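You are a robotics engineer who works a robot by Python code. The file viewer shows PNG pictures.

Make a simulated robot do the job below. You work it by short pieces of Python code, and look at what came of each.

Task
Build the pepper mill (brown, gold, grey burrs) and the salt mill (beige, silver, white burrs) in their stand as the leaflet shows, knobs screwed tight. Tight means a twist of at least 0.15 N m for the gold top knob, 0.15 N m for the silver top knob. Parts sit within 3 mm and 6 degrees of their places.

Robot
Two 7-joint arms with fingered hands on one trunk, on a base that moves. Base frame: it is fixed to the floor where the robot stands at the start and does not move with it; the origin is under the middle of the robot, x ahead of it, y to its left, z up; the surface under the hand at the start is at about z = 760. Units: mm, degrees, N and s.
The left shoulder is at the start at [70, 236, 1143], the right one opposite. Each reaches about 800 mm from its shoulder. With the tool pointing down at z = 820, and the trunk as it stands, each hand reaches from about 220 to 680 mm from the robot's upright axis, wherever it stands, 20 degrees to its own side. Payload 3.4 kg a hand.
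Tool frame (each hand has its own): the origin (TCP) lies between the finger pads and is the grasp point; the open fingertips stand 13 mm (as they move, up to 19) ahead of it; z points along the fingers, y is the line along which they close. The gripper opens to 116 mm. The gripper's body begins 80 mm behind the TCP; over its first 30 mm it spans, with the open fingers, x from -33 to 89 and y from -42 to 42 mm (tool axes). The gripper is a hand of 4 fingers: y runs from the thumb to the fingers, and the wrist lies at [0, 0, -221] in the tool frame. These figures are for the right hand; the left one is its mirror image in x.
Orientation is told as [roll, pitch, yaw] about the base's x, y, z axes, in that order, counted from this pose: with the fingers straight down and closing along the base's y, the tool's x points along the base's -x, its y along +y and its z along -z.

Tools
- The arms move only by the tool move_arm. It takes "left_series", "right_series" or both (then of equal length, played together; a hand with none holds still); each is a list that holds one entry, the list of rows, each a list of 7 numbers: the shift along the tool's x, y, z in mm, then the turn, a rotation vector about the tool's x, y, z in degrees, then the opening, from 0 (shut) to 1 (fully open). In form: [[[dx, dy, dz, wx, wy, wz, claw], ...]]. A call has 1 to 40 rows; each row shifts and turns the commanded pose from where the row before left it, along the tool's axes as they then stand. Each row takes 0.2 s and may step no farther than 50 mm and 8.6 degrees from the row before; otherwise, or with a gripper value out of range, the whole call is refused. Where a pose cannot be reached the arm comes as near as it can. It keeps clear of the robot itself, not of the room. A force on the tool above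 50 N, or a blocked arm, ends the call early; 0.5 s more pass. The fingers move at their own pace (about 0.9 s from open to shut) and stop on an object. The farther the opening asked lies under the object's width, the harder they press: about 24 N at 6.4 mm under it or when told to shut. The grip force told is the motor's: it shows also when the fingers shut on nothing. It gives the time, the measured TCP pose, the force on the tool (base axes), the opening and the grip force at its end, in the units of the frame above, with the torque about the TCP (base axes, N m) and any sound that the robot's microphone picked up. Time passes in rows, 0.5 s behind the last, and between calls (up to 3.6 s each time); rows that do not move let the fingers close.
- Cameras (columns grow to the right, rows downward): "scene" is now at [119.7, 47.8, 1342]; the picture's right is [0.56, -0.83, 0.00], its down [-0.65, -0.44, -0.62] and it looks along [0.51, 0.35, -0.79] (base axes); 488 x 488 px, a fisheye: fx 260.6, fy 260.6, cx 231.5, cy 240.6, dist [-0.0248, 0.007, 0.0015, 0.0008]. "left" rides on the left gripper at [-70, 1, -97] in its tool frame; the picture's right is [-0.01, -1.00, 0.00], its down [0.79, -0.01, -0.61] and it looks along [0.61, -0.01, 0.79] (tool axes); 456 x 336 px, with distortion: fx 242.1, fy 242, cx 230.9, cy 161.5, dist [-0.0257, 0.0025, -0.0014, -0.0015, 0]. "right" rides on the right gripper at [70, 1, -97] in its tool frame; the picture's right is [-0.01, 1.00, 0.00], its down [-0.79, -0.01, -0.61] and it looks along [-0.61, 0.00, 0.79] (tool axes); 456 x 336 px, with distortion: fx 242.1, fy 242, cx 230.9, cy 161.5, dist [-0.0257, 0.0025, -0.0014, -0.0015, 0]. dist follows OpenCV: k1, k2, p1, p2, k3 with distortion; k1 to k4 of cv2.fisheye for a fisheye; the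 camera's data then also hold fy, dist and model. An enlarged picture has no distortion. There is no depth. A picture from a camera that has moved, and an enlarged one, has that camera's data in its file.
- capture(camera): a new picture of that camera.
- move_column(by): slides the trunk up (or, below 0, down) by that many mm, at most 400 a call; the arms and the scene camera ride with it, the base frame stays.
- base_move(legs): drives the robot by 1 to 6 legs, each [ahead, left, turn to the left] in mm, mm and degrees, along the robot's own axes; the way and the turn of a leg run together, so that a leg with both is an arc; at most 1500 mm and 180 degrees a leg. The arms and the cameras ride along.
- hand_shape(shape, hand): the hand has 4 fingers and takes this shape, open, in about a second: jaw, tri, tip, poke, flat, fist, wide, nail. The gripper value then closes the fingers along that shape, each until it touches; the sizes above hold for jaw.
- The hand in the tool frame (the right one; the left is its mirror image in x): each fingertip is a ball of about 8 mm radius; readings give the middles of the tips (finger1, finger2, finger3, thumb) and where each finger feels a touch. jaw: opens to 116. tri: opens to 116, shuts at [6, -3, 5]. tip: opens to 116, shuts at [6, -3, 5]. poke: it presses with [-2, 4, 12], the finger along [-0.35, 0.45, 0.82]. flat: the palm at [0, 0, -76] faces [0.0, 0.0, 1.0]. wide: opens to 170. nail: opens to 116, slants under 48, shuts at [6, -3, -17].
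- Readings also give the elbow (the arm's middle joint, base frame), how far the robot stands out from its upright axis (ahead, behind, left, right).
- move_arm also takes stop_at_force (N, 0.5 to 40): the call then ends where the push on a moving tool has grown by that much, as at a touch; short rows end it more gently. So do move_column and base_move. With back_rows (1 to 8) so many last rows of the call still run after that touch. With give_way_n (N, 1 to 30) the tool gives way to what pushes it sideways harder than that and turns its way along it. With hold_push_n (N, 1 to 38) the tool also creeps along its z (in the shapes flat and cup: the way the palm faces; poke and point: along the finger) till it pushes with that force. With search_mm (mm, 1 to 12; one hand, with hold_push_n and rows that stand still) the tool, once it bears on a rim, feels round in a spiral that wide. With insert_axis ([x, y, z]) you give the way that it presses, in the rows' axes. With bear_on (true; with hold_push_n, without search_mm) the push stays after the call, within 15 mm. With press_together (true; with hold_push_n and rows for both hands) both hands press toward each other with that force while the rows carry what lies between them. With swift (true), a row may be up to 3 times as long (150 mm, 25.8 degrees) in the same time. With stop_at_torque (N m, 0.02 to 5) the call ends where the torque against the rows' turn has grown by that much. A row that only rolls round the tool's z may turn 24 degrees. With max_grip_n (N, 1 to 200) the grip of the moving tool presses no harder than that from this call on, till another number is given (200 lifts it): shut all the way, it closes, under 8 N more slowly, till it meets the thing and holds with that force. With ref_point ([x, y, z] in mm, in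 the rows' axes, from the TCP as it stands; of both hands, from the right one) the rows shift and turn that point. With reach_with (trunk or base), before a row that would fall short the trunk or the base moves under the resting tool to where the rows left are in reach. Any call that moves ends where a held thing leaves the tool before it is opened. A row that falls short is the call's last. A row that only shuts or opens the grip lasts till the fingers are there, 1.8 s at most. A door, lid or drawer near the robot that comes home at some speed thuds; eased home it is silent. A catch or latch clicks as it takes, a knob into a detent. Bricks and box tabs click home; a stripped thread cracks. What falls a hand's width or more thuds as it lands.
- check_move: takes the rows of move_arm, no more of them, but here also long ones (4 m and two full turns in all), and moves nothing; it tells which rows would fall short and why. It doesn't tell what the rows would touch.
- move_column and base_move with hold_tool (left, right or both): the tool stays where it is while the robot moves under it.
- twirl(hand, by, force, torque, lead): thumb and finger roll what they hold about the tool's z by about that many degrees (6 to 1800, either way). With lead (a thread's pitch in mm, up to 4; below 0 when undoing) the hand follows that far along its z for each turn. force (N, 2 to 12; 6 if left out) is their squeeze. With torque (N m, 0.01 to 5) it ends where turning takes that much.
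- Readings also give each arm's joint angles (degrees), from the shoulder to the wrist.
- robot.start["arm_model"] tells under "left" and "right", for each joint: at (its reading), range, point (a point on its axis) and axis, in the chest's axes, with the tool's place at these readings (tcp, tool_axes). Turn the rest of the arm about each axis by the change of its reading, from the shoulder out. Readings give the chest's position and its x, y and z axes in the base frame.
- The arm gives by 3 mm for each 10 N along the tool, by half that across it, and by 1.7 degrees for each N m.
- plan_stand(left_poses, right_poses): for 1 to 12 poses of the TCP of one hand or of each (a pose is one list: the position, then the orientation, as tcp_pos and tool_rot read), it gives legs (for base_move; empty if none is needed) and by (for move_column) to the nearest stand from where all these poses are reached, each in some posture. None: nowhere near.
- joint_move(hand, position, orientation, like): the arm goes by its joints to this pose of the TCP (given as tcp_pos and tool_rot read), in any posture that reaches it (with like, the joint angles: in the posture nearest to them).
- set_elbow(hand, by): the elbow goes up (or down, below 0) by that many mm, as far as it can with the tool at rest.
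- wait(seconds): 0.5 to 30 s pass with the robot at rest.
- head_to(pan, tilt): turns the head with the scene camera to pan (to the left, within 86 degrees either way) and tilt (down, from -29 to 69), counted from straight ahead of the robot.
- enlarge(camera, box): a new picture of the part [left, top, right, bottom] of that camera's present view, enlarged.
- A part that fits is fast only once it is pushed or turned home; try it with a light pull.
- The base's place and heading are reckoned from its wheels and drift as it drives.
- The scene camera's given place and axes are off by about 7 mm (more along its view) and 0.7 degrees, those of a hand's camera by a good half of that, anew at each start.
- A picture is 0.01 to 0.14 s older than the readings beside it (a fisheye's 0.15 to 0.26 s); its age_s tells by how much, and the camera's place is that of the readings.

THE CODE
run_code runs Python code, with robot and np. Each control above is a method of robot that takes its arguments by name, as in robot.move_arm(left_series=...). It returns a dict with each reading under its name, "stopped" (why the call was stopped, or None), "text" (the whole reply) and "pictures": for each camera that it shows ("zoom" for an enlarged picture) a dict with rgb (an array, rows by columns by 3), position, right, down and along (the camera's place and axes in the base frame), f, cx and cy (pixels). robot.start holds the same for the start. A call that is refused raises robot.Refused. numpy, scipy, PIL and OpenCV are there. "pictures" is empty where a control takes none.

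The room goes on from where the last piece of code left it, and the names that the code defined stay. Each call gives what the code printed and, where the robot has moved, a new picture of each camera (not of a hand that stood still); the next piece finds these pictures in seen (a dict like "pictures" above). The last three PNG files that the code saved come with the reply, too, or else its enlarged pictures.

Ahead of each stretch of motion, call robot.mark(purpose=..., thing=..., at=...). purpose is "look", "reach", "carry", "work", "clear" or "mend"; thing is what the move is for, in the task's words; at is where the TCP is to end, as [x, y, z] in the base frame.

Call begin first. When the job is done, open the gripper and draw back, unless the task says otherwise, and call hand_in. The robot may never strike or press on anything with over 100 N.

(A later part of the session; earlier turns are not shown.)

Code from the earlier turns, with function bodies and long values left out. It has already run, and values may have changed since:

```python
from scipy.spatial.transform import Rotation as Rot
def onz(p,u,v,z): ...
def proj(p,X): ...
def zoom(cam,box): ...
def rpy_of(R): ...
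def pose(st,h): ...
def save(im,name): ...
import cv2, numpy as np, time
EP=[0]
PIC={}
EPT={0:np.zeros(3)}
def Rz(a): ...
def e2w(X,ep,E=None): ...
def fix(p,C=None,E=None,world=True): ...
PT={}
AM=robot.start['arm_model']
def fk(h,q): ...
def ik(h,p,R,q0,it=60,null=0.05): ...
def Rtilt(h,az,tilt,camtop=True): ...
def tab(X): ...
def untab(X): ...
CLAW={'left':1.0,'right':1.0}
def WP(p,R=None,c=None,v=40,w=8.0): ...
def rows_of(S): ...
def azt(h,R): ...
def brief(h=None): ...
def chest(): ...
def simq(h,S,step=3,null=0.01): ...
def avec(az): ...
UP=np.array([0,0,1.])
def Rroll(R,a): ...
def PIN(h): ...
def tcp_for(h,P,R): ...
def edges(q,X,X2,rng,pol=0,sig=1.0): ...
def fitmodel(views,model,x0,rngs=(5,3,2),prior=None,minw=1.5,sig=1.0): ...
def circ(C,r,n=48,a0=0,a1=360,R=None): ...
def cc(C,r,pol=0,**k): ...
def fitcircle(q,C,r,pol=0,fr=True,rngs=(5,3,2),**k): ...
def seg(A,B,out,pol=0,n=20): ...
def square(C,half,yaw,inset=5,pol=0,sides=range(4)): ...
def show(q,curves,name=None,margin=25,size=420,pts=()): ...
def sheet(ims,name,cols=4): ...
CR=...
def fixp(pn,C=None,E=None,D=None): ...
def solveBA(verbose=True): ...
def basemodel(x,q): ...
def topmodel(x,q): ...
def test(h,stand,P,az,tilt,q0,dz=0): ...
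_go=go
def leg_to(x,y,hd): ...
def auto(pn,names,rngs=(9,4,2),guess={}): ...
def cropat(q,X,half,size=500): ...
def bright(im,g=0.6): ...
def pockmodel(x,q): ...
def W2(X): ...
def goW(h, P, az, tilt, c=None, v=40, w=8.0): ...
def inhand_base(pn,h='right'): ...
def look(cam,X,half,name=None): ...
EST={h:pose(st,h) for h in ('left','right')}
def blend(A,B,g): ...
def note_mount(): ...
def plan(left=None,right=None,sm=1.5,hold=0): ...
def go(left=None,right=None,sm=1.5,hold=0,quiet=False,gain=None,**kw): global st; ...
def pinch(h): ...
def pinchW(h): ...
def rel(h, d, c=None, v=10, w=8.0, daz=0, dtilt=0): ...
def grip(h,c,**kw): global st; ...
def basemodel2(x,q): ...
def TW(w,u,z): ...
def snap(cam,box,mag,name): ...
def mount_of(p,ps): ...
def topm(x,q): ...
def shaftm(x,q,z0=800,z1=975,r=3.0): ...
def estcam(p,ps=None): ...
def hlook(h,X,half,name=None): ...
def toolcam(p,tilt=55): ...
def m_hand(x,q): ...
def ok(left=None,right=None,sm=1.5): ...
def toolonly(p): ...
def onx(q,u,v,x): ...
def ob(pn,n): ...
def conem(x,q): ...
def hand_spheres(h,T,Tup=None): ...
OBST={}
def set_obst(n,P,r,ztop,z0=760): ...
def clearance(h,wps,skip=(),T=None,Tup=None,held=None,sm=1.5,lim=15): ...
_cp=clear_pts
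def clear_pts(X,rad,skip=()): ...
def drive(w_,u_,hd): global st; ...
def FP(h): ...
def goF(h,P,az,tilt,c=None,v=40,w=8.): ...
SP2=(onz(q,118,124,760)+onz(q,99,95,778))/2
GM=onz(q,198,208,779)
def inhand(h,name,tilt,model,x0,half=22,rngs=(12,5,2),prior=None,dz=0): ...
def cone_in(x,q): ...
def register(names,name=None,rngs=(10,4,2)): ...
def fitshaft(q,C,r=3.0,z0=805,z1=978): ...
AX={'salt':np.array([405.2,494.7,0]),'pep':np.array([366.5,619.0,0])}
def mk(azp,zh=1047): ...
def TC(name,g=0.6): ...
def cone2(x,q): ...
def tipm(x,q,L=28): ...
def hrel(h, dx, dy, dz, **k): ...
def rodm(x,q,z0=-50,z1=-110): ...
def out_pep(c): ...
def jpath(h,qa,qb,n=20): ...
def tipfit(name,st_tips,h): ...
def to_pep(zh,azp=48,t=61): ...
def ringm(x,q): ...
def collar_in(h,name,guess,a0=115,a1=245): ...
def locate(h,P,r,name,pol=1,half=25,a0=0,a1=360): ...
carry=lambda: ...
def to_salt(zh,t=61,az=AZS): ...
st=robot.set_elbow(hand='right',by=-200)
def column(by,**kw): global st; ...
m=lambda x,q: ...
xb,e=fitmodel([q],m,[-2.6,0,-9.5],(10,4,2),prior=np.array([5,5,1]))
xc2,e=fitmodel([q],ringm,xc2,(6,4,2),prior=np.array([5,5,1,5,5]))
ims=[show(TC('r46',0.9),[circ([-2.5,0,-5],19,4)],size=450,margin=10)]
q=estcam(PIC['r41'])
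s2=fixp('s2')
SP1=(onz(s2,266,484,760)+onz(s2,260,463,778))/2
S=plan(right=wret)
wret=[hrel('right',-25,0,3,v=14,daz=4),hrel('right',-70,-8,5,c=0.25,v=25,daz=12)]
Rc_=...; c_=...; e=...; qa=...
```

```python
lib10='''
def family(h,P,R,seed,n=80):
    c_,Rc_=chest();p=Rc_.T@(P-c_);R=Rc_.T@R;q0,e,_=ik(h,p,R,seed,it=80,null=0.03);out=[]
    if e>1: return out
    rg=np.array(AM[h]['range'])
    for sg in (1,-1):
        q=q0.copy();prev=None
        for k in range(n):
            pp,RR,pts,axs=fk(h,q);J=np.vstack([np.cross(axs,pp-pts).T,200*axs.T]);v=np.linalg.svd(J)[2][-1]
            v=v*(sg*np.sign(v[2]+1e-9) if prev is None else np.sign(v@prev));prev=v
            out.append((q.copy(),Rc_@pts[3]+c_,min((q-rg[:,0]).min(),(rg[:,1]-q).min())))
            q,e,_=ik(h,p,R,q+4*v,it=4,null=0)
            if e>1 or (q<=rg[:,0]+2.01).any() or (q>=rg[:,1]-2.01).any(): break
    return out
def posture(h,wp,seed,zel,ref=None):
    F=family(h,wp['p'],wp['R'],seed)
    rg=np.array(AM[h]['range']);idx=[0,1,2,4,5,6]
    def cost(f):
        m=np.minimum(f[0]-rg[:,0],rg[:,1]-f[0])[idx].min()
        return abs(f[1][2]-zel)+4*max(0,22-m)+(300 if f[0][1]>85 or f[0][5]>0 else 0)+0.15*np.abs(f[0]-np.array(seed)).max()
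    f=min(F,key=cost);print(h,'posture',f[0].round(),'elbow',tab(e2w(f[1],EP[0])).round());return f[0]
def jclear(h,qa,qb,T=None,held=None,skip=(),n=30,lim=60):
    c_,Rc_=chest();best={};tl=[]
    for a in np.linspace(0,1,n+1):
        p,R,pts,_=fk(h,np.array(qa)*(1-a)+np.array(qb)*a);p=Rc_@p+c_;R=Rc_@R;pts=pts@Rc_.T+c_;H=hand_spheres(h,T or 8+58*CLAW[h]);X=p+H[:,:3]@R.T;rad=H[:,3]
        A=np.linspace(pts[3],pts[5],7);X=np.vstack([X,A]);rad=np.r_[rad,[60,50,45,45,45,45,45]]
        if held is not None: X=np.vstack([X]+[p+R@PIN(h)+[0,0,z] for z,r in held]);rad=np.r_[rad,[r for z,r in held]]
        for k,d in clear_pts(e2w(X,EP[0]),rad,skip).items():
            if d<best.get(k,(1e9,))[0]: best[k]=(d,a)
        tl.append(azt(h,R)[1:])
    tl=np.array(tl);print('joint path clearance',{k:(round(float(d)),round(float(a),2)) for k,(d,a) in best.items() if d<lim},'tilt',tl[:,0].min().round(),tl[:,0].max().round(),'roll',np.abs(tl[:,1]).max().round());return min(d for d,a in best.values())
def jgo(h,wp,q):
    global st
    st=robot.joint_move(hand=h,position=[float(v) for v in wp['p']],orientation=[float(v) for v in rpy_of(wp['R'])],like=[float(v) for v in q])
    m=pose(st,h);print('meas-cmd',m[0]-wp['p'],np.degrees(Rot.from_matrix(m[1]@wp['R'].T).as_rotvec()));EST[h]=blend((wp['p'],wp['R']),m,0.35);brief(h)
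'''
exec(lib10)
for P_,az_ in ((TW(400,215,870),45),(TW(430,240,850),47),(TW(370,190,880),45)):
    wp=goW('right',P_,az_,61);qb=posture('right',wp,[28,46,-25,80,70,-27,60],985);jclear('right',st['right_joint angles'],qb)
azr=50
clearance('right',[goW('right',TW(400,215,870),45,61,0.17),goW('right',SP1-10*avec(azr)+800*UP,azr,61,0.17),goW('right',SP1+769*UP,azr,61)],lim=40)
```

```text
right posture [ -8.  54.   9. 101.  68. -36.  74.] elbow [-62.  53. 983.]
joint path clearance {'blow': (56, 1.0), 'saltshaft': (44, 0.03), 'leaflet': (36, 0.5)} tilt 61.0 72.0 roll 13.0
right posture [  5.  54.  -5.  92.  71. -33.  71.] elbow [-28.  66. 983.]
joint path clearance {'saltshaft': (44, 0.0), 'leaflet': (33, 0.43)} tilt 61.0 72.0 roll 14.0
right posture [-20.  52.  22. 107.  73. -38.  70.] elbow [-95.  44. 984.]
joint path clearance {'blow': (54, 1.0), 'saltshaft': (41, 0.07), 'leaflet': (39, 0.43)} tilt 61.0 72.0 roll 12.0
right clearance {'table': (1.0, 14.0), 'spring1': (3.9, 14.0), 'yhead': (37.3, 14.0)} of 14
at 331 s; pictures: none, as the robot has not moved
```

```python
import dis, io
def dd(f):
    s=io.StringIO(); 
    out=[]
    for i in dis.get_instructions(f):
        if i.opname in('LOAD_GLOBAL','LOAD_FAST','LOAD_CONST','STORE_FAST','LOAD_ATTR','LOAD_METHOD','BINARY_OP','COMPARE_OP','STORE_GLOBAL','LOAD_DEREF','LOAD_FAST_LOAD_FAST','KW_NAMES','STORE_DEREF','LOAD_FAST_BORROW','LOAD_SMALL_INT'):
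            a=i.argrepr.replace('NULL + ','').replace('NULL|self + ','')
            out.append(('=' if i.opname.startswith('STORE') else ('.' if i.opname in('LOAD_ATTR','LOAD_METHOD') else ''))+a[:40])
        elif i.opname.startswith('CALL'): out.append('()')
        elif i.opname.startswith('RETURN'): out.append('RET')
    print(f.__name__,':',' '.join(out))
for f in (go,goW,pinchW,PIN,FP,hrel,rel,TC,toolcam,estcam,hlook,locate,look,snap,grip,jgo,posture,drive,register,tipm,rodm,ringm,collar_in,to_pep,to_salt,out_pep,ok,clearance,set_obst,column,fitmodel,cc,circ,show): dd(f)
print(OBST.keys()); print({k:np.round(v,1) for k,v in PT.items()}); print(CR)
brief()
```

```text
1 @ pose + NULL st h () 0.5 () EST h brief + NULL () RET
register : dict + NULL robot .capture + NULL|self 'scene' ('camera',) () 'pictures' 'scene' 'scene' EP 0 ('cam', 'ep') () =base =obs names =n proj + NULL fix + NULL base () PT n () 0 min + NULL max + NULL u 41 () 447 () =u min + NULL max + NULL v 41 () 447 () =v zoom + NULL 'scene' u 40 - v 40 - u 40 + v 40 + () .update + NULL|self 'scene' EP 0 ('cam', 'ep') () fix + NULL z () =q fitcircle + NULL q PT n CR n () False rngs ('fr', 'rngs') () =e fitcircle + NULL q, C CR n () 'rngs' (2, 2) () =e e 1 0.75 bool(>) abs + NULL r_ CR n 0 - () 0.1 CR n 0 * bool(<) obs .append + NULL|self n w2e + NULL C EP 0 () () print + NULL 'miss' n ' ' ('end',) () obs <code object res at 0x7f90f0bc3c50, file =res least_squares + NULL res EPT EP 0 'soft_l1' 0.5 ('loss', 'f_scale') () .x EPT EP 0 print + NULL 'epoch' EP 0 s .x enumerate + NULL obs () =i n, s .fun 2 i * 2 i * 2 + .round + NULL|self 1 () .tolist + NULL|self () =X =n =i () RET =X =n =i
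tipm : np .array + NULL|self x None 3 () =T np .cross + NULL|self UP T, q 'position' - () np .linalg .norm + NULL|self n () /= =n cc + NULL T, x 3 0 32 ('n',) () (1, -1) =s seg + NULL T, s n * 2.97 * + 18 UP * - T, s n * 2.97 * + 18 L + UP * - s, n * 0 20 () =s + RET =s
rodm : np .array + NULL|self x 0 x 1 z0 () =A np .array + NULL|self x 0 x 1 x 2 + z1 () =B np .cross + NULL|self UP A, q 'position' - () np .linalg .norm + NULL|self n () /= =n (1, -1) =s seg + NULL A, s n * 2.97 * + B, s n * 2.97 * + s, n * 0 25 () =s RET =s
ringm : cc + NULL x None 3 11.1 0 () cc + NULL x 3 x 4 x 2 15.5 - 14.3 0 135 225 ('a0', 'a1') () cc + NULL x 3 x 4 x 2 16 - 11.1 0 -50 50 20 ('a0', 'a1', 'n') () RET
collar_in : hlook + NULL h pinchW + NULL h () 18 UP * - 28 name () TC + NULL name () =q 798.0 pinchW + NULL h () 2 - =zc a0 a1 <code object <lambda> at 0x7f90f0bd5130, =m None =best (-2, 0, 2) =dx fitmodel + NULL q m, guess 0 dx + guess 1 zc (8, 4, 2) np .array + NULL|self (9, 9, 0.5) () ('prior',) () best e 1 best 1 1 bool(>) x, e =best print + NULL 'collar' best () () best 0 q, m best 0 q () RET
to_pep : goW + NULL 'right' TW + NULL 330 290 950 () 55 t 40 ('v',) () goW + NULL 'right' TW + NULL 290 450 zh 5 + () 66 t () goW + NULL 'right' TW + NULL 235 590 zh 9 + () azp 8 + t () goW + NULL 'right' AX 'pep' zh 6 + UP * + azp, t 20 ('v',) () goW + NULL 'right' AX 'pep' zh UP * + azp, t 8 ('v',) () RET
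to_salt : goW + NULL 'right' TW + NULL 330 290 950 () 64 t 40 ('v',) () goW + NULL 'right' TW + NULL 250 440 zh 6 + () az, t () goW + NULL 'right' AX 'salt' zh 7 + UP * + az, t 25 ('v',) () goW + NULL 'right' AX 'salt' zh UP * + az, t 8 ('v',) () RET
out_pep : hrel + NULL 'right' -15 0 20 c 15 ('c', 'v') () goW + NULL 'right' TW + NULL 160 600 840 () 55 61 c 30 ('v',) () goW + NULL 'right' TW + NULL 145 520 840 () 58 61 c () goW + NULL 'right' TW + NULL 190 420 840 () 66 61 c () RET
ok : plan + NULL left, right sm () rows_of + NULL S, h () =RW =h len + NULL list + NULL RW .values + NULL|self () () 0 () =n n 40 bool(>) int + NULL np .ceil + NULL|self n 40 / () () rows_of + NULL S, h None -1 None None k S, h -1 + () =RW =h robot .check_move () RW '_series' + RW, h =h () 'text' =t print + NULL n 'rows:' t .split + NULL|self '\n' () 0 () 'every row is in reach' t RET =h =h =h
clearance : len + NULL sample + NULL h, wps sm EST h ('sm', 'start') () () 1 - =n sample + NULL h, wps n 4 * sm EST h ('start',) () =S =best enumerate + NULL S () =i =c hand_spheres + NULL h, T T 8 58 c * + Tup () =H e2w + NULL p, H None None None 3 R .T @ + EP 0 () =X H None None 3 =rad held e2w + NULL p, R PIN + NULL h () @ + EP 0 () =P np .vstack + NULL|self X held =z =r P 0 0 z + =r =z + () =X np .r_ rad held =z =r r =r =z =rad clear_pts + NULL X rad skip () .items + NULL|self () =k =d d best .get + NULL|self k (1000000000.0,) () 0 bool(<) d i 4 / best k print + NULL h 'clearance' sorted + NULL best .items + NULL|self () <code object <lambda> at 0x7f90f0bca250, ('key',) () =k =d =i d lim bool(<) k round + NULL float + NULL d () 1 () i =i =d =k 'of' n () min + NULL <code object <genexpr> at 0x7f90f0bde730 best .values + NULL|self () () () RET =r =z =r =z =i =d =k
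set_obst : np .array + NULL|self P None 2 float () r, z0 ztop OBST n RET
column : st 'chest position' 2 =z0 robot .move_column () 'by' by kw () =st st 'stopped' st 'chest position' 2 z0 - by =dz EST =h kw .get + NULL|self 'hold_tool' () h 'both' blend + NULL EST h pose + NULL st h () 0.5 () EST h blend + NULL EST h 0 dz UP * + EST h 1 pose + NULL st h () 0.2 () EST h print + NULL 'chest' st 'chest position' () brief + NULL () RET
fitmodel : np .array + NULL|self x0 float () .copy + NULL|self () =x0 rngs =rng views =q model x, q () =pol edges + NULL q, X X2, rng pol, sig () =pol =X2 =X =pol =X2 =X =q =Es Es minw model prior views x0 <code object res at 0x5644494afe20, file =res least_squares + NULL res, x 'cauchy' 0.6 ('loss', 'f_scale') () .x =x .fun None len + NULL s .fun () prior len + NULL x () 0 - r 0 != =r x len + NULL r () float + NULL np .median + NULL|self np .abs + NULL|self r () () () 9.0 len + NULL r () float + NULL np .mean + NULL|self np .abs + NULL|self r () 1 < () () RET 0.0 RET =pol =X2 =X =pol =X2 =X =q
cc : circ + NULL C, r k () circ + NULL C, r 0.2 + k () pol RET
circ : np .radians + NULL|self np .linspace + NULL|self a0, a1 n () () =a np .c_ np .cos + NULL|self a () np .sin + NULL|self a () 0 a * =v R v, R .T @ =v np .asarray + NULL|self C float () r, v * + RET
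show : np .vstack + NULL|self curves =c proj + NULL q isinstance + NULL c tuple () c 0 c () =c () .min + NULL|self 0 () margin - .max + NULL|self 0 () margin + hi + 2 / lo - .max + NULL|self () 2 / =hw size 2 hw * / =s np .array + NULL|self s 0 size 2 / s, m 0 * - 0 s, size 2 / s, m 1 * - () =M cv2 .warpAffine + NULL|self q 'rgb' M, size size cv2 .INTER_CUBIC ('flags',) () =im list + NULL curves () pts =p np .atleast_2d + NULL|self p () =p + =c proj + NULL q isinstance + NULL c tuple () c 0 c () m - s * size 2 / + =u =v cv2 .circle + NULL|self im int + NULL u 16 * () int + NULL v 16 * () 12 (255, 0, 0) -1 cv2 .LINE_AA 4 () name save + NULL im, name () im RET =c =p
dict_keys(['blow', 'ylow', 'bup', 'yup', 'smid', 'stop', 'gtop', 'bhead', 'yhead', 'spring1', 'sknob', 'gknob', 'gmid', 'saltshaft', 'pepshaft', 'saltbase', 'pepbase', 'ylowfoot', 'blowfoot', 'jar', 'spring2', 'saltcone', 'pepcone'])
{'P1': array([302.5, 634.3, 775.6]), 'R1': array([322.8, 570.2, 775.6]), 'T1': array([372.3, 452.6, 775.6]), 'bfoot': array([802.8, 242.4, 786.5]), 'bhead': array([466.7, 278.8, 797.1]), 'bup': array([364. , 127.8, 825.4]), 'gring': array([546.9,  41.6, 777.2]), 'gtop': array([352. , 230.5, 777.3]), 'leafFR': array([531.5, 356.9, 765.3]), 'smid': array([255.2, 473.3, 779.4]), 'stop': array([335.1, 327.2, 777.3]), 'wcone': array([238.3, 622.1, 775.3]), 'yfoot': array([480.9, 124.2, 786.5]), 'ytip': array([485. , 125.1, 977.6]), 'leafBR': array([716.5, 399.7, 765.3]), 'leafFL': array([437.1, 767.7, 765.3]), 'leafTR': array([ 679.1,  392.5, 1024.2]), 'wring': array([772.4, 325.8, 777.2]), 'yup': array([807.3, 439.1, 825.4]), 'btip': array([811.9, 245.2, 977.6]), 'blow': array([683.7, 140.7, 833.3]), 'yhead': array([611.1, 218.6, 797.1]), 'ylow': array([873.8, 162.7, 833.3]), 'gcone':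 array([766. , 146.5, 774.1])}
{'wcone': (3.47, 1), 'smid': (5.1, 1), 'stop': (3.7, 1), 'gtop': (3.72, 1), 'bhead': (3.85, 1), 'yhead': (3.8, 1), 'bup': (15.9, 1), 'yup': (15.7, 1), 'blow': (15.8, 1), 'ylow': (15.8, 1), 'gring': (11.3, 1), 'wring': (11.1, 1), 'gcone': (3.47, 1)}
left [212.1 713.2 916.2] az,tilt,roll [-39.94  61.1   -0.14] F [0.2, 0.2, -0.5] T [-0.02, -0.02, 0.01] gap 57.5 grip 0.1 q [52, 91, -75, 119, 148, -39, 3] elb [-219.7, 796.4, 1134.6]
right [403.4 431.9 958.5] az,tilt,roll [93.97 60.9   0.1 ] F [-0.3, 0.2, 0.1] T [-0.01, 0.01, 0.02] gap 27.8 grip 0.0 q [-27, 116, 4, 134, 25, 10, 149] elb [358.2, -9.3, 1234.9]
t 330.9 stopped: None ["right joints allow a turn about the tool's z of: [60.0, -360.0]"]
at 331 s; pictures: none, as the robot has not moved
```

```python
p=robot.capture(camera='scene')['pictures']['scene']
from PIL import Image
Image.fromarray(p['rgb']).resize((976,976)).save('/tmp/sc.png')
import os; print(os.getcwd())
save(p['rgb'],'scene_now.png') if False else None
Image.fromarray(p['rgb']).resize((976,976)).save('sc.png')
```

```text
/workdir/runs/start0
at 331 s; pictures: sc.png, sc.png
```

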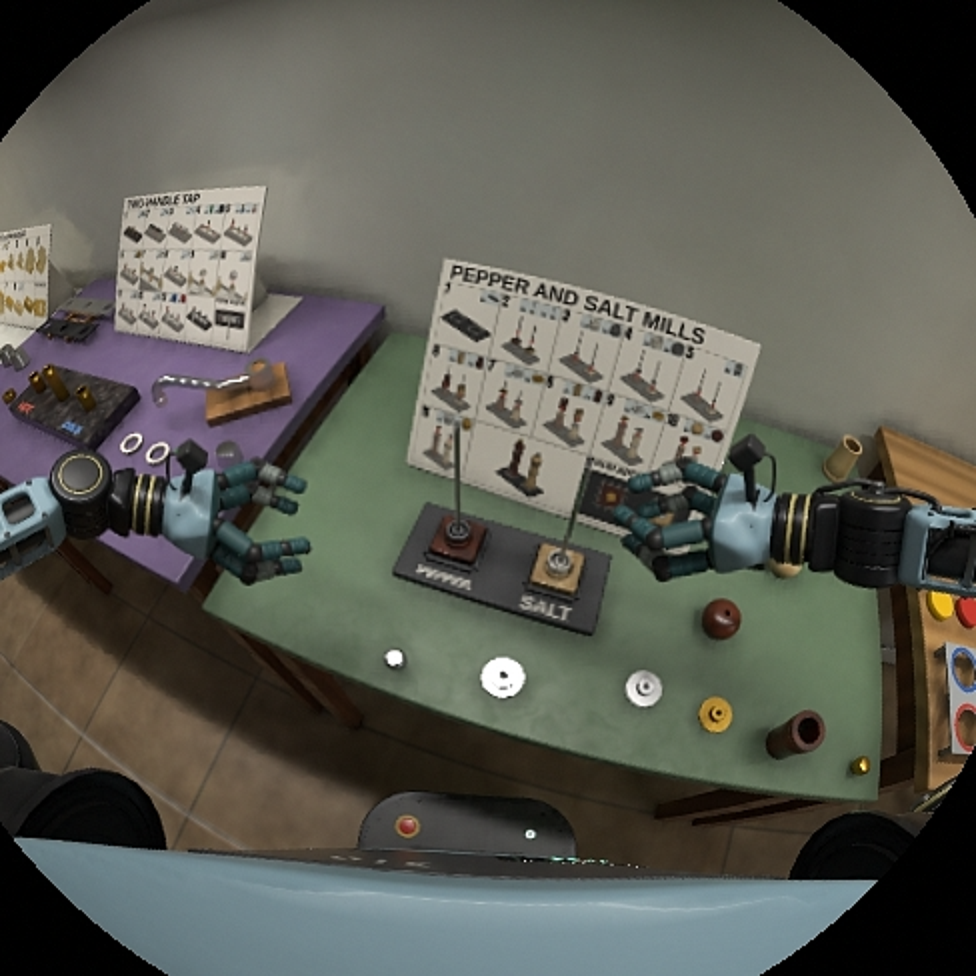

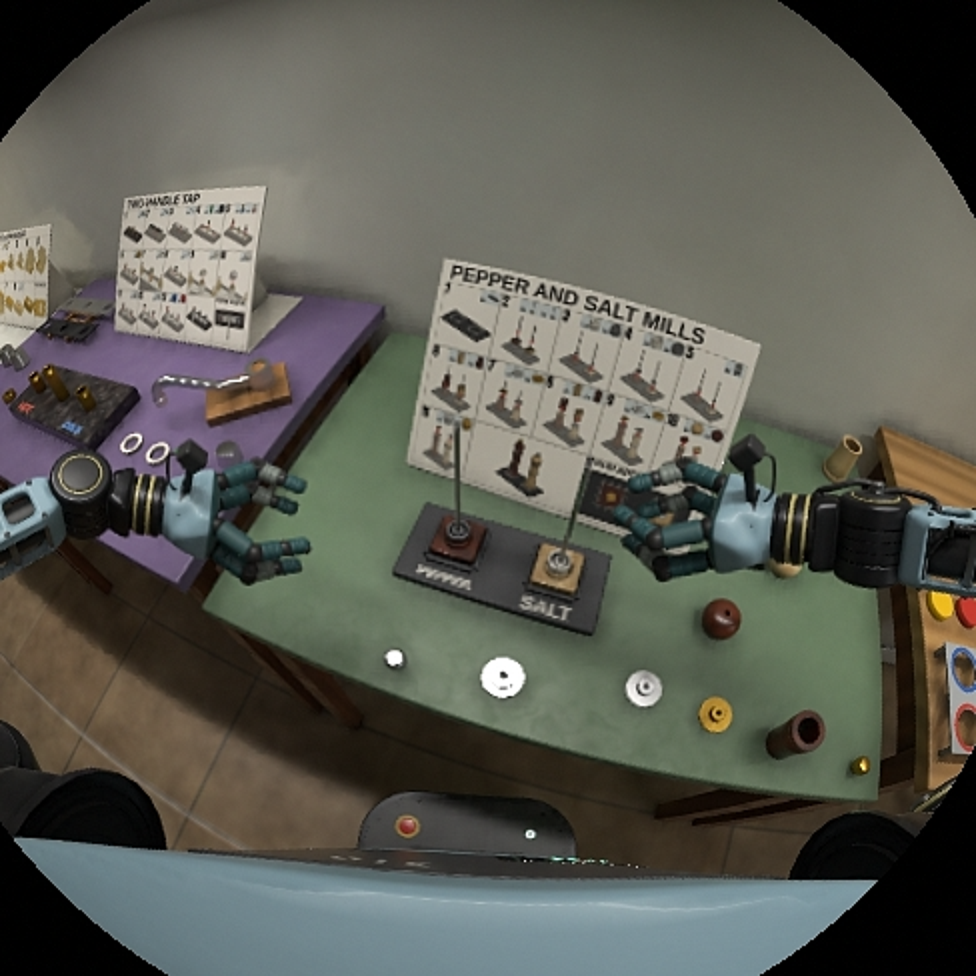

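```python
for f in (go,_go,goW,pinchW,PIN,FP,hrel,rel,TC,toolcam,estcam,hlook,locate,look,snap,grip,jgo): dd(f)
```

```text
go : plan + NULL left, right sm, hold () rows_of + NULL S, h () =RW =h len + NULL list + NULL RW .values + NULL|self () () 0 () =n range + NULL 0 n 40 () =i robot .move_arm () RW '_series' + RW, h i, i 40 + =h kw () =st st 'stopped' note_mount + NULL () S =h pose + NULL st h () h -1 2 CLAW h S, h -1 None 2 =tgt st 'stopped' dense + NULL h, left right ('left', 'right') h EST h () np .linspace + NULL|self 0 ts -1 2000 () =g np .array + NULL|self range + NULL 8 () =i np .interp + NULL|self g ts, D None None i () =i () .T =A np .linalg .norm + NULL|self A None None None 3 m 0 - 1 ('axis',) () 2 np .degrees + NULL|self Rot .from_quat + NULL|self A None None 3 7 () .inv + NULL|self () Rot .from_matrix + NULL|self m 1 () * .magnitude + NULL|self () () * + =cost A cost .argmin + NULL|self () =a a None 3 Rot .from_quat + NULL|self a 3 7 () .as_matrix + NULL|self () =tgt float + NULL np .clip + NULL|self a 7 0 1 () () CLAW h m 0 tgt 0 - =dp np .degrees + NULL|self Rot .from_matrix + NULL|self m 1 tgt 1 .T @ () .as_rotvec + NULL|self () () =dr np .linalg .norm + NULL|self tgt 0 EST h 0 - () =dist LOG .append + NULL|self h EST h tgt, m st h '_joint angles' + bool + NULL st 'stopped' () () gain gain dist 120 bool(>) 0.5 0.25 =g_ np .linalg .norm + NULL|self dp () 5 bool(>) np .linalg .norm + NULL|self dr () 1.5 bool(>) 1.0 =g_ print + NULL '!! off target' () blend + NULL tgt, m g_ () EST h quiet print + NULL h 'meas-cmd' dp dr () quiet brief + NULL len + NULL S () 1 bool(==) list + NULL S () 0 None () st RET =h =h =i
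go : plan + NULL left, right sm, hold () rows_of + NULL S, h () =RW =h len + NULL list + NULL RW .values + NULL|self () () 0 () =n range + NULL 0 n 40 () =i robot .move_arm () RW '_series' + RW, h i, i 40 + =h kw () =st st 'stopped' S h -1 2 CLAW h quiet brief + NULL len + NULL S () 1 bool(==) list + NULL S () 0 None () st RET =h =h
goW : Rtilt + NULL h, az EPT EP 0 2 - tilt () =R WP + NULL tcp_for + NULL h W2 + NULL P () R () R, c v, w () RET
pinchW : e2w + NULL pinch + NULL h () EP 0 () RET
PIN : np .array + NULL|self h 'right' bool(==) -19 19 0 5.0 () RET
FP : np .array + NULL|self h 'right' bool(==) 19 -19 0 5.0 () RET
hrel : azt + NULL h EST h 1 () 0 EPT EP 0 2 + =az rel + NULL h, dx avec + NULL az () * dy avec + NULL az 90 + () * + dz UP * + k () RET
rel : EST h Rz + NULL daz () R @ =R2 dtilt Rot .from_rotvec + NULL|self np .radians + NULL|self dtilt () np .cross + NULL|self R2 None None 2 UP () * np .linalg .norm + NULL|self np .cross + NULL|self R2 None None 2 UP () () / () .as_matrix + NULL|self () R2 @ =R2 WP + NULL p, R PIN + NULL h () @ + np .asarray + NULL|self d float () Rz + NULL EPT EP 0 2 () @ + R2 PIN + NULL h () @ - R2, c v, w () RET
TC : PIC name 'cam' 'est' azt + NULL h, R () 0 =az Rz + NULL az () R @ =R2 dict + NULL p 0 ('ep',) () =q estcam + NULL q, R2 PIN + NULL h () @ R2 () =q bright + NULL q 'rgb' g () q 'rgb' q RET
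toolcam : p 'cam' =h Rtilt + NULL h 0 tilt () =R dict + NULL p () =q 0 q 'ep' estcam + NULL q, R PIN + NULL h () @ R () RET
estcam : ps p 'est' =ps MOUNT p 'cam' 1 m 1 @ =R dict + NULL p () .update + NULL|self ps 0 ps 1 m 0 @ + R None None 0 R None None 1 R None None 2 ('position', 'right', 'down', 'along') () fix + NULL q () RET
hlook : robot .capture + NULL|self h ('camera',) () 'pictures' h =b dict + NULL b, h EP 0 EST h ('cam', 'ep', 'est') () =b estcam + NULL b () =q proj + NULL q, X () 0 np .linalg .norm + NULL|self np .asarray + NULL|self X () q 'position' - () =d b 'rgb' .shape None 2 min + NULL max + NULL half, b 'f' * d / H 12 / () H 2 / () W * H / =hu min + NULL max + NULL u, hu () W, hu - () =u min + NULL max + NULL v, hv () H, hv - () =v zoom + NULL h, u hu - v, hv - u, hu + v, hv + () .update + NULL|self h EP 0 EST h pose + NULL st h () ('cam', 'ep', 'est', 'read') () name z PIC name estcam + NULL z () RET
locate : hlook + NULL h, P half, name () TC + NULL name () =q azt + NULL h EST h 1 () 0 EPT EP 0 2 + =az np .asarray + NULL|self P () pinchW + NULL h () - Rz + NULL az () @ =c0 None =best a0 a1 pol <code object <lambda> at 0x7f90f0bdec30, =m (0, -2, 2, -4, 4) =dx (0, -2, 2, -4, 4) =dy m c0 0 dx + c0 1 dy + c0 2 r q () 0 =X np .minimum + NULL|self edges + NULL q, X 0 X 1 7 pol () 2 15 () .mean + NULL|self () =sc best sc best 0 bool(>) sc dx, dy =best fitmodel + NULL q m, c0 0 best 1 + c0 1 best 2 + c0 2 r (12, 5, 2) np .array + NULL|self (9, 9, 0.01, 0.3) () ('prior',) () =x =e print + NULL 'expected' c0 'found' x e () x e show + NULL q, m x q () 450 80 ('size', 'margin') () RET
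look : robot .capture + NULL|self cam ('camera',) () 'pictures' cam =base dict + NULL base () b 'cam' EP 0 b 'ep' fix + NULL b () =q proj + NULL q, X () 0 np .linalg .norm + NULL|self np .asarray + NULL|self X () q 'position' - () =d base 'rgb' .shape None 2 max + NULL half, base 'f' * d / H 12 / () W * H / =hu min + NULL max + NULL u, hu () W, hu - () =u min + NULL max + NULL v, hv () H, hv - () =v zoom + NULL cam, u hu - v, hv - u, hu + v, hv + () z 'cam' EP 0 z 'ep' name z PIC name fix + NULL z () RET
snap : stitch + NULL cam, box mag () =p cam 'scene' bool(!=) EST cam p 'est' pose + NULL st cam () p 'read' p PIC name fix + NULL p () RET
grip : robot .move_arm () h '_series' + 0 0 0 0 0 0 c kw () =st c CLAW h brief + NULL h () print + NULL st h '_fingertips' + () RET
jgo : robot .joint_move + NULL|self h, wp 'p' =v float + NULL v () =v rpy_of + NULL wp 'R' () =v float + NULL v () =v q =v float + NULL v () =v ('hand', 'position', 'orientation', 'lik () =st pose + NULL st h () =m print + NULL 'meas-cmd' m 0 wp 'p' - np .degrees + NULL|self Rot .from_matrix + NULL|self m 1 wp 'R' .T @ () .as_rotvec + NULL|self () () () blend + NULL wp 'p' wp 'R' m 0.35 () EST h brief + NULL h () RET =v =v =v
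at 331 s; pictures: none, as the robot has not moved
```

```python
for f in (posture,family,jclear,drive,hand_spheres,clear_pts,_cp,WP,tcp_for,Rtilt,W2,fixp,fix,e2w,zoom): dd(f)
print(PIN('right'),PIN('left'),FP('right'))
print({k:(np.round(v[0]).tolist(),v[1:]) for k,v in OBST.items()})
```

```text
posture : family + NULL h, wp 'p' wp 'R' seed () =F np .array + NULL|self AM h 'range' () =rg (0, 1, 2, 4, 5, 6) =idx idx rg seed zel <code object cost at 0x56444bbf2760, fil =cost min + NULL F, cost ('key',) () =f print + NULL h 'posture' f 0 .round + NULL|self () 'elbow' tab + NULL e2w + NULL f 1 EP 0 () () .round + NULL|self () () f 0 RET
family : chest + NULL () Rc_ .T P, c_ - @ .T R @ =R ik + NULL h, p R, seed 80 0.03 ('it', 'null') () =_ =out e 1 bool(>) out RET np .array + NULL|self AM h 'range' () =rg (1, -1) =sg q0 .copy + NULL|self () =q None =prev range + NULL n () =k fk + NULL h, q () =pp =RR =pts =axs np .vstack + NULL|self np .cross + NULL|self axs pp pts - () .T 200 axs .T * () =J np .linalg .svd + NULL|self J () 2 -1 =v v prev sg np .sign + NULL|self v 2 1e-09 + () * np .sign + NULL|self v prev @ () * =v v =prev out .append + NULL|self q .copy + NULL|self () Rc_ pts 3 @ c_ + min + NULL q, rg None None 0 - .min + NULL|self () rg None None 1 q - .min + NULL|self () () () ik + NULL h, p R, q 4 v * + 4 0 ('it', 'null') () =_ e 1 bool(>) q, rg None None 0 2.01 + <= .any + NULL|self () q, rg None None 1 2.01 - >= .any + NULL|self () out RET
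jclear : chest + NULL () =best =tl np .linspace + NULL|self 0 1 n 1 + () =a fk + NULL h np .array + NULL|self qa () 1 a - * np .array + NULL|self qb () a * + () =pts =_ Rc_, p @ c_ + R @ Rc_ .T @ c_ + =pts hand_spheres + NULL h, T 8 58 CLAW h * + () =H p H None None None 3 R .T @ + =X H None None 3 =rad np .linspace + NULL|self pts 3 pts 5 7 () =A np .vstack + NULL|self X A () =X np .r_ rad (60, 50, 45, 45, 45, 45, 45) =rad held np .vstack + NULL|self X held =z =r p, R PIN + NULL h () @ + 0 0 z + =r =z + () =X np .r_ rad held =z =r r =r =z =rad clear_pts + NULL e2w + NULL X EP 0 () rad skip () .items + NULL|self () =k =d d best .get + NULL|self k (1000000000.0,) () 0 bool(<) d a best k tl .append + NULL|self azt + NULL h, R () 1 None () np .array + NULL|self tl () =tl print + NULL 'joint path clearance' best .items + NULL|self () =k =d =a d lim bool(<) k round + NULL float + NULL d () () round + NULL float + NULL a () 2 () =a =d =k 'tilt' tl None None 0 .min + NULL|self () .round + NULL|self () tl None None 0 .max + NULL|self () .round + NULL|self () 'roll' np .abs + NULL|self tl None None 1 () .max + NULL|self () .round + NULL|self () () min + NULL <code object <genexpr> at 0x7f90f0bdea30 best .values + NULL|self () () () RET =r =z =r =z =a =d =k
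drive : W2 + NULL untab + NULL w_, u_ 0 () () =X np .array + NULL|self st 'robot x, y, heading' () =before chest + NULL () leg_to + NULL X 0 1 - X 1 2 - hd TH + EPT EP 0 2 - () =lg robot .base_move + NULL|self lg ('legs',) () =st np .array + NULL|self st 'robot x, y, heading' () =after print + NULL 'leg' lg '->' after st 'stopped' () max + NULL EPT () 1 + =e EPT EP 0 .copy + NULL|self () EPT e e EP 0 Rz + NULL after 2 before 2 - () =dR EST =h dR EST h 0 np .r_ before None 2 0 - @ np .r_ after None 2 0 + =p blend + NULL p, dR EST h 1 @ pose + NULL st h () 0.5 () EST h brief + NULL () RET
hand_spheres : 'right' bool(==) 1 -1 =sx (19, -19) =x x 19 bool(==) Tup Tup T =t (1, -1) =s t 5 8 15.7 t 5 - 0.835 * + -11 8.5 37 t 5 - 0.6 * + s 0 bool(>) 1.5 0 + -33 11.5 (28, -77, 11) =J zip + NULL J None -1 J 1 None () (0, 0.25, 0.5, 0.75) .append + NULL|self x, s a 0 k, b 0 a 0 - * + * a 1 k, b 1 a 1 - * + a 2 k, b 2 a 2 - * + () (-25, 0, 25) =x (-34, -17, 0, 17, 34) =y (-84, -100, -115) .append + NULL|self x, y z 9 () (-9, 9) =y (-84, -98, -115) -46 y, z 5 82 y, z 6 62 y, z 6 45 y 0.5 * z 0.3 * 70 - 6 += =S S (-135, -155, -175) =z 0 0 z 37 =z (0, 0, -221, 56) + += =S np .array + NULL|self S float () None None 0 sx *= S RET =z
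clear_pts : _cp + NULL X rad skip () =out tab + NULL X () =Y Y rad <code object boxd at 0x7f90f0f883f0, fil =boxd boxd (-5, -900, 0) (640, -10, 847) () out 'nbtable' boxd (35, -900, 0) (400, -24, 875) () out 'nbthings' boxd (640, -900, 0) (900, 2000, 3000) () out 'wall' boxd (-5, 960, 0) (640, 2000, 880) () out 'purple' out RET
clear_pts : =out OBST .items + NULL|self () =n n, skip np .linalg .norm + NULL|self X None None None 2 c - 1 ('axis',) () r - =dr np .maximum + NULL|self X None None 2 z1 - z0, X None None 2 - () =dz np .where + NULL|self dr 0 > dz 0 > & np .hypot + NULL|self dr, dz () np .maximum + NULL|self dr, dz () () rad - .min + NULL|self () out, n 'leaflet' skip LFL LFR - =a np .linalg .norm + NULL|self a () la / =a LTR LFR - a, b a @ * - =b np .linalg .norm + NULL|self b () lb /= LFR - =D np .clip + NULL|self D, a @ 0 la () None None None a * np .clip + NULL|self D, b @ 0 lb () None None None b * + =P np .linalg .norm + NULL|self D P - 1 ('axis',) () rad - 2 - .min + NULL|self () out 'leaflet' 'stand' skip X SALT PEP + 2 / - Rz + NULL SYAW () @ =D np .c_ np .maximum + NULL|self np .abs + NULL|self D None None 0 8 + () 58 - 0 () np .maximum + NULL|self np .abs + NULL|self D None None 1 () 130 - 0 () np .maximum + NULL|self X None None 2 781 - 0 () =e np .linalg .norm + NULL|self e 1 ('axis',) () rad - .min + NULL|self () out 'stand' 'table' skip X None None 2 760 - rad - .min + NULL|self () out 'table' out RET
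WP : dict + NULL np .array + NULL|self p float () R, c v, w ('p', 'R', 'c', 'v', 'w') () RET
tcp_for : np .asarray + NULL|self P float () R PIN + NULL h () @ - RET
Rtilt : np .array + NULL|self np .cos + NULL|self np .radians + NULL|self az () () np .sin + NULL|self np .radians + NULL|self az () () 0 () =a np .radians + NULL|self tilt () =t a np .sin + NULL|self t () * np .array + NULL|self (0, 0, 1) () np .cos + NULL|self t () * - np .cos + NULL|self t () * np .array + NULL|self (0, 0, 1) () np .sin + NULL|self t () * + =up up, h 'right' == camtop bool(==) 1 -1 * =x np .array + NULL|self x np .cross + NULL|self z, x () z () .T RET
W2 : w2e + NULL X EP 0 () RET
fixp : PIC pn D PP .get + NULL|self pn np .zeros + NULL|self 6 () () =d dict + NULL C CAL () p 'cam' d + C, p 'cam' fix + NULL p, C E () RET
fix : C CAL p 'cam' =c orth + NULL Rof + NULL p () () 'position' R, c None 3 @ + Rot .from_rotvec + NULL|self np .radians + NULL|self c 3 None () () .as_matrix + NULL|self () @ =R world E EPT p 'ep' =e e2w + NULL o, p 'ep' E () =o Rz + NULL e 2 () R @ =R dict + NULL p () .update + NULL|self o, R None None 0 R None None 1 R None None 2 ('position', 'right', 'down', 'along') () q RET
e2w : E EPT ep =e np .asarray + NULL|self X float () Rz + NULL e 2 () .T @ e 0 e 1 0 + RET
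zoom : robot .enlarge + NULL|self cam, box =b float + NULL b () =b ('camera', 'box') () 'pictures' 'zoom' RET =b
[-19.   0.   5.] [19.  0.  5.] [19.  0.  5.]
{'blow': ([684.0, 141.0], (23, 760, 833)), 'ylow': ([874.0, 163.0], (23, 760, 833)), 'bup': ([364.0, 128.0], (24, 760, 826)), 'yup': ([809.0, 440.0], (24, 760, 826)), 'smid': ([255.0, 474.0], (24, 760, 779)), 'stop': ([335.0, 328.0], (22, 760, 777)), 'gtop': ([352.0, 231.0], (22, 760, 777)), 'bhead': ([467.0, 279.0], (25, 760, 797)), 'yhead': ([612.0, 219.0], (25, 760, 797)), 'spring1': ([729.0, 368.0], (6, 760, 780)), 'sknob': ([198.0, 583.0], (13, 760, 782)), 'gknob': ([384.0, -5.0], (13, 760, 782)), 'gmid': ([758.0, 526.0], (24, 760, 779)), 'saltshaft': ([406.0, 496.0], (3, 760, 993)), 'pepshaft': ([368.0, 621.0], (3, 760, 993)), 'saltbase': ([406.0, 496.0], (36, 760, 790)), 'pepbase': ([368.0, 621.0], (36, 760, 790)), 'ylowfoot': ([874.0, 163.0], (27.3, 760, 767)), 'blowfoot': ([684.0, 141.0], (27.3, 760, 767)), 'jar': ([728.0, -27.0], (27, 760, 905)), 'spring2': ([732.0, 621.0], (6, 760, 780)), 'saltcone': ([405.0, 495.0], (15, 760, 806)), 'pepcone': ([366.0, 619.0], (15, 760, 806))}
at 331 s; pictures: none, as the robot has not moved
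```

```python
wp=goW('right',TW(430,240,850),47,61)
qb=posture('right',wp,[28,46,-25,80,70,-27,60],985)
qa=st['right_joint angles'] if 'right_joint angles' in st else None
print(qa)
d=jclear('right',qa,qb)
print(d)
if d>15:
    robot.mark(purpose='reach',thing='spring',at=[float(v) for v in goW('right',np.r_[SP1[:2],775],50,61)['p']])
    jgo('right',wp,qb)
```

```text
right posture [  5.  54.  -5.  92.  71. -33.  71.] elbow [-28.  66. 983.]
[-27.4, 115.5, 3.7, 134.0, 25.1, 10.2, 148.6]
joint path clearance {'saltshaft': (44, 0.0), 'leaflet': (33, 0.43)} tilt 61.0 72.0 roll 14.0
33.4116041066422
meas-cmd [-0.61 -0.03 -0.34] [-0.2  -0.21 -0.09]
right [699.1 295.6 868.7] az,tilt,roll [46.81 61.    0.29] F [0.6, 0.2, 0.4] T [0.03, -0.01, 0.0] gap 27.8 grip 0.2 q [3, 53, -3, 93, 70, -33, 70] elb [307.3, -8.1, 980.2]
t 333.2 stopped: None []
at 333 s; pictures: scene, right
```

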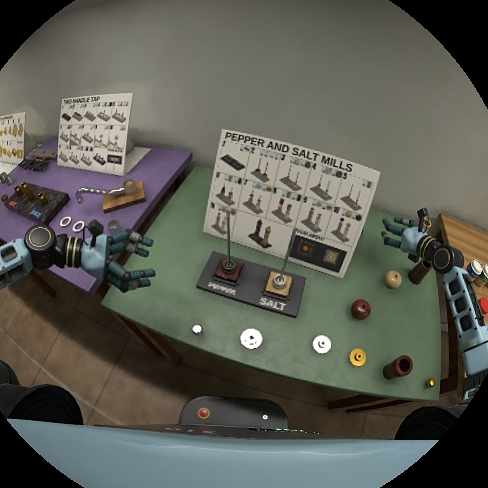

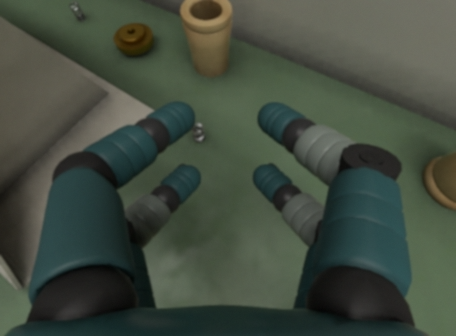

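```python
print(SP1,SP2,GM)
q1=hlook('right',np.r_[SP1[:2],770],18,'sp1a')
q2=hlook('right',np.r_[SP2[:2],770],25,'sp2a')
q3=hlook('right',np.r_[GM[:2],770],45,'gma')
ims=[]
for q,P,r,h in ((q1,SP1,5.5,19),(q2,SP2,5.5,19),(q3,GM,24,19)):
    q=dict(q); q['rgb']=bright(q['rgb'],0.7)
    ims.append(show(q,[circ(np.r_[P[:2],760],r,n=16),circ(np.r_[P[:2],760+h],r,n=16)],size=450,margin=80))
sheet(ims,'s.png',3)
```

```text
[728.8  368.24   0.  ] [734.84 622.26 769.  ] [760.23 527.2  779.  ]
at 333 s; pictures: s.png
```

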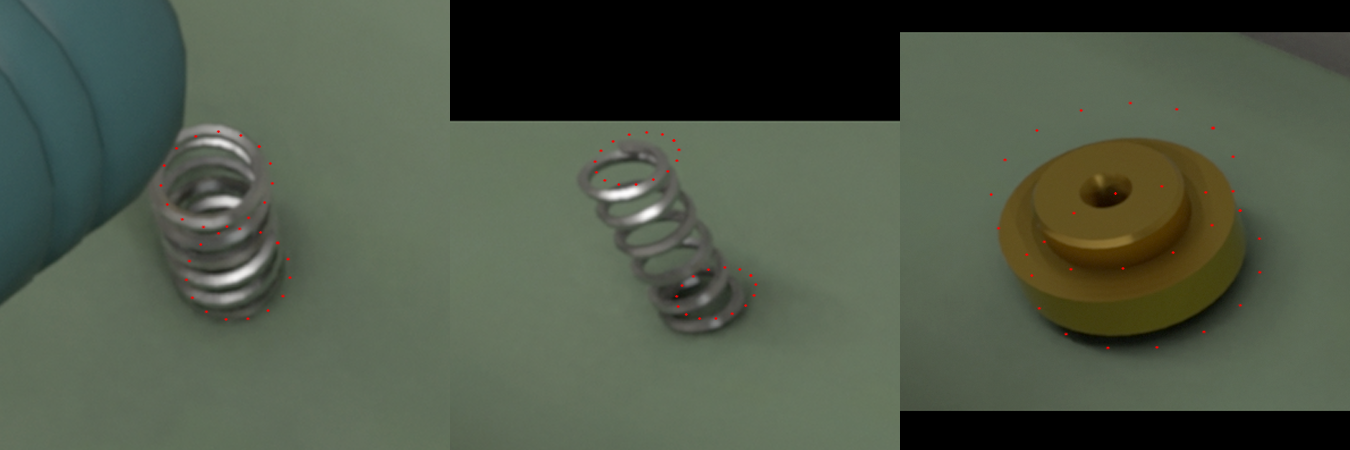

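```python
def springm(x,q,r=5.5,h=19.0):
    T=np.array(x[:3]); n=np.cross(UP,T-q['position']); n/=np.linalg.norm(n)
    return [cc(T,x[3],0,a0=-70,a1=70,n=20), cc(T-h*UP,x[3],0,a0=120,a1=240,n=20)]
S1=onz(q1,*proj(q1,np.r_[SP1[:2],779])[0]+np.array([0,0]),779) if False else None
P=np.r_[SP1[:2],0]+0.6*avec(137)-0.5*avec(47)
SP1=P
wps=[goW('right',P-8*avec(50)+794*UP,50,61,0.16,v=25)]
print(clearance('right',wps,skip=('spring1',),lim=30)); ok(right=wps)
go(right=wps)
q=hlook('right',P+770*UP,22,'sp1b'); q=TC('sp1b',0.7)
az=50
c0=(P+760*UP-pinchW('right'))@Rz(az)
print(c0)
show(q,[circ(c0,5.5,n=24),circ(c0+19*UP,5.5,n=24)],'s.png',size=700,margin=120);
```

```text
right clearance {'table': (26.0, 6.0)} of 6
26.0
6 rows: every row is in reach
right meas-cmd [-1.04  0.62  0.86] [ 0.    0.31 -0.03]
right [724.3 365.5 813.9] az,tilt,roll [50.17 60.8  -0.24] F [0.8, -0.1, 0.0] T [0.0, 0.02, 0.0] gap 18.5 grip 0.1 q [21, 40, -16, 74, 71, -32, 57] elb [335.7, 65.0, 952.5]
t 334.8 stopped: None ["right joints allow a turn about the tool's z of: [210.0, -230.0]"]
[  8.06  -0.32 -34.22]
at 335 s; pictures: scene, right, s.png
```

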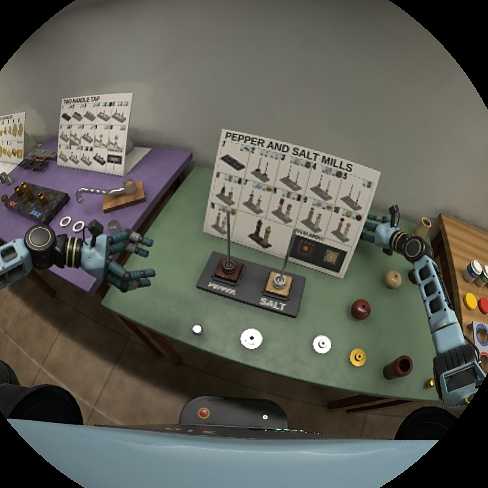

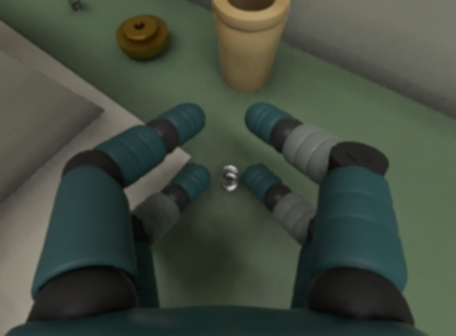

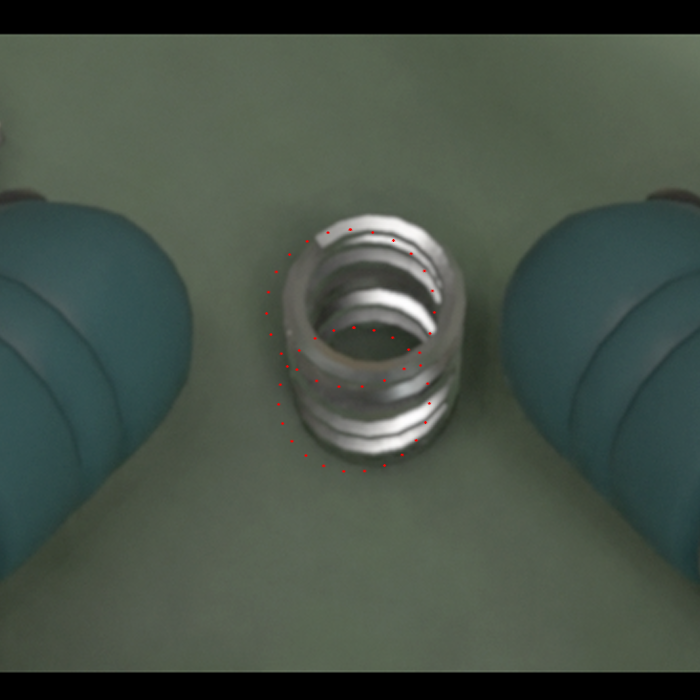

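```python
def springm(x,q):
    T=np.array(x[:3])
    return [cc(T,x[3],0,a0=-100,a1=100,n=24), cc(T,x[4],0,a0=110,a1=250,n=20), cc(T-x[5]*UP,x[3],0,a0=135,a1=225,n=14)]
x,e=fitmodel([q],springm,[c0[0]+0.5,c0[1]-1.4,c0[2]+19,5.7,4.2,19],(8,4,2),prior=np.array([9,9,0.01,1,1,3]))
print(x,e)
show(q,springm(x,q),'s.png',size=700,margin=120);
xs=x
```

```text
[  8.72  -1.76 -15.22   5.81   4.44  15.54] (0.3862516163142957, 0.8275862068965517)
at 335 s; pictures: s.png
```

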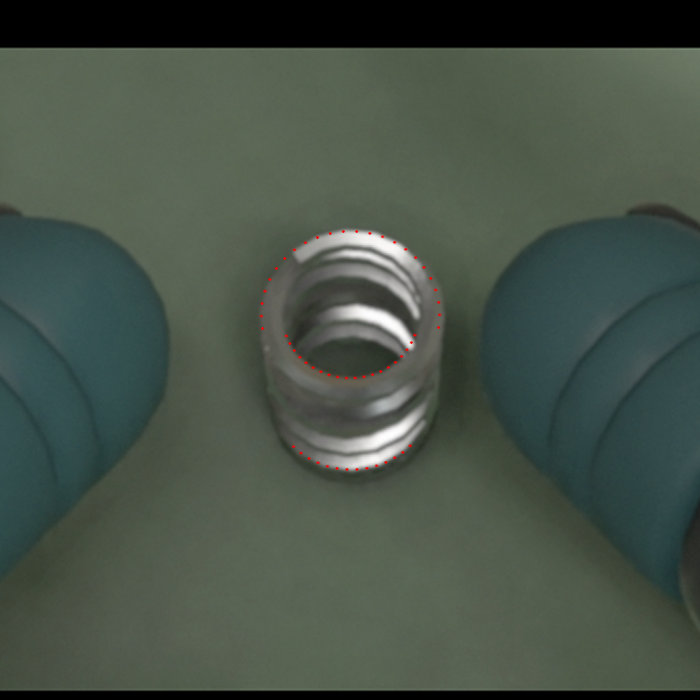

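```python
go(right=[hrel('right',5.5,-1.75,-8,v=15),hrel('right',7.0,-1.75,-19,v=12)],stop_at_force=3)
print(pinchW('right'))
hlook('right',P+770*UP,20,'sp1c'); q=TC('sp1c',0.7)
zt=779-pinchW('right')[2]
x,e=fitmodel([q],springm,[1.7,0,zt,5.8,4.4,16],(10,4,2),prior=np.array([9,9,0.01,1,1,3]))
print(x,e)
show(q,springm(x,q),'s.png',size=700,margin=120,pts=[np.zeros(3)]);
```

```text
right meas-cmd [-0.21  1.52 -0.26] [ 0.    0.24 -0.02]
right [730.7 370.8 794. ] az,tilt,roll [50.17 60.8  -0.24] F [0.2, 0.5, -0.4] T [0.03, 0.0, 0.03] gap 18.5 grip 0.2 q [23, 37, -16, 68, 75, -31, 50] elb [337.7, 80.9, 946.0]
t 336.2 stopped: None ["right joints allow a turn about the tool's z of: [210.0, -220.0]"]
[728.35 366.93 775.16]
[ 0.99  0.74  3.84  5.69  4.48 16.1 ] (0.3490028253162736, 0.8275862068965517)
at 336 s; pictures: scene, right, s.png
```

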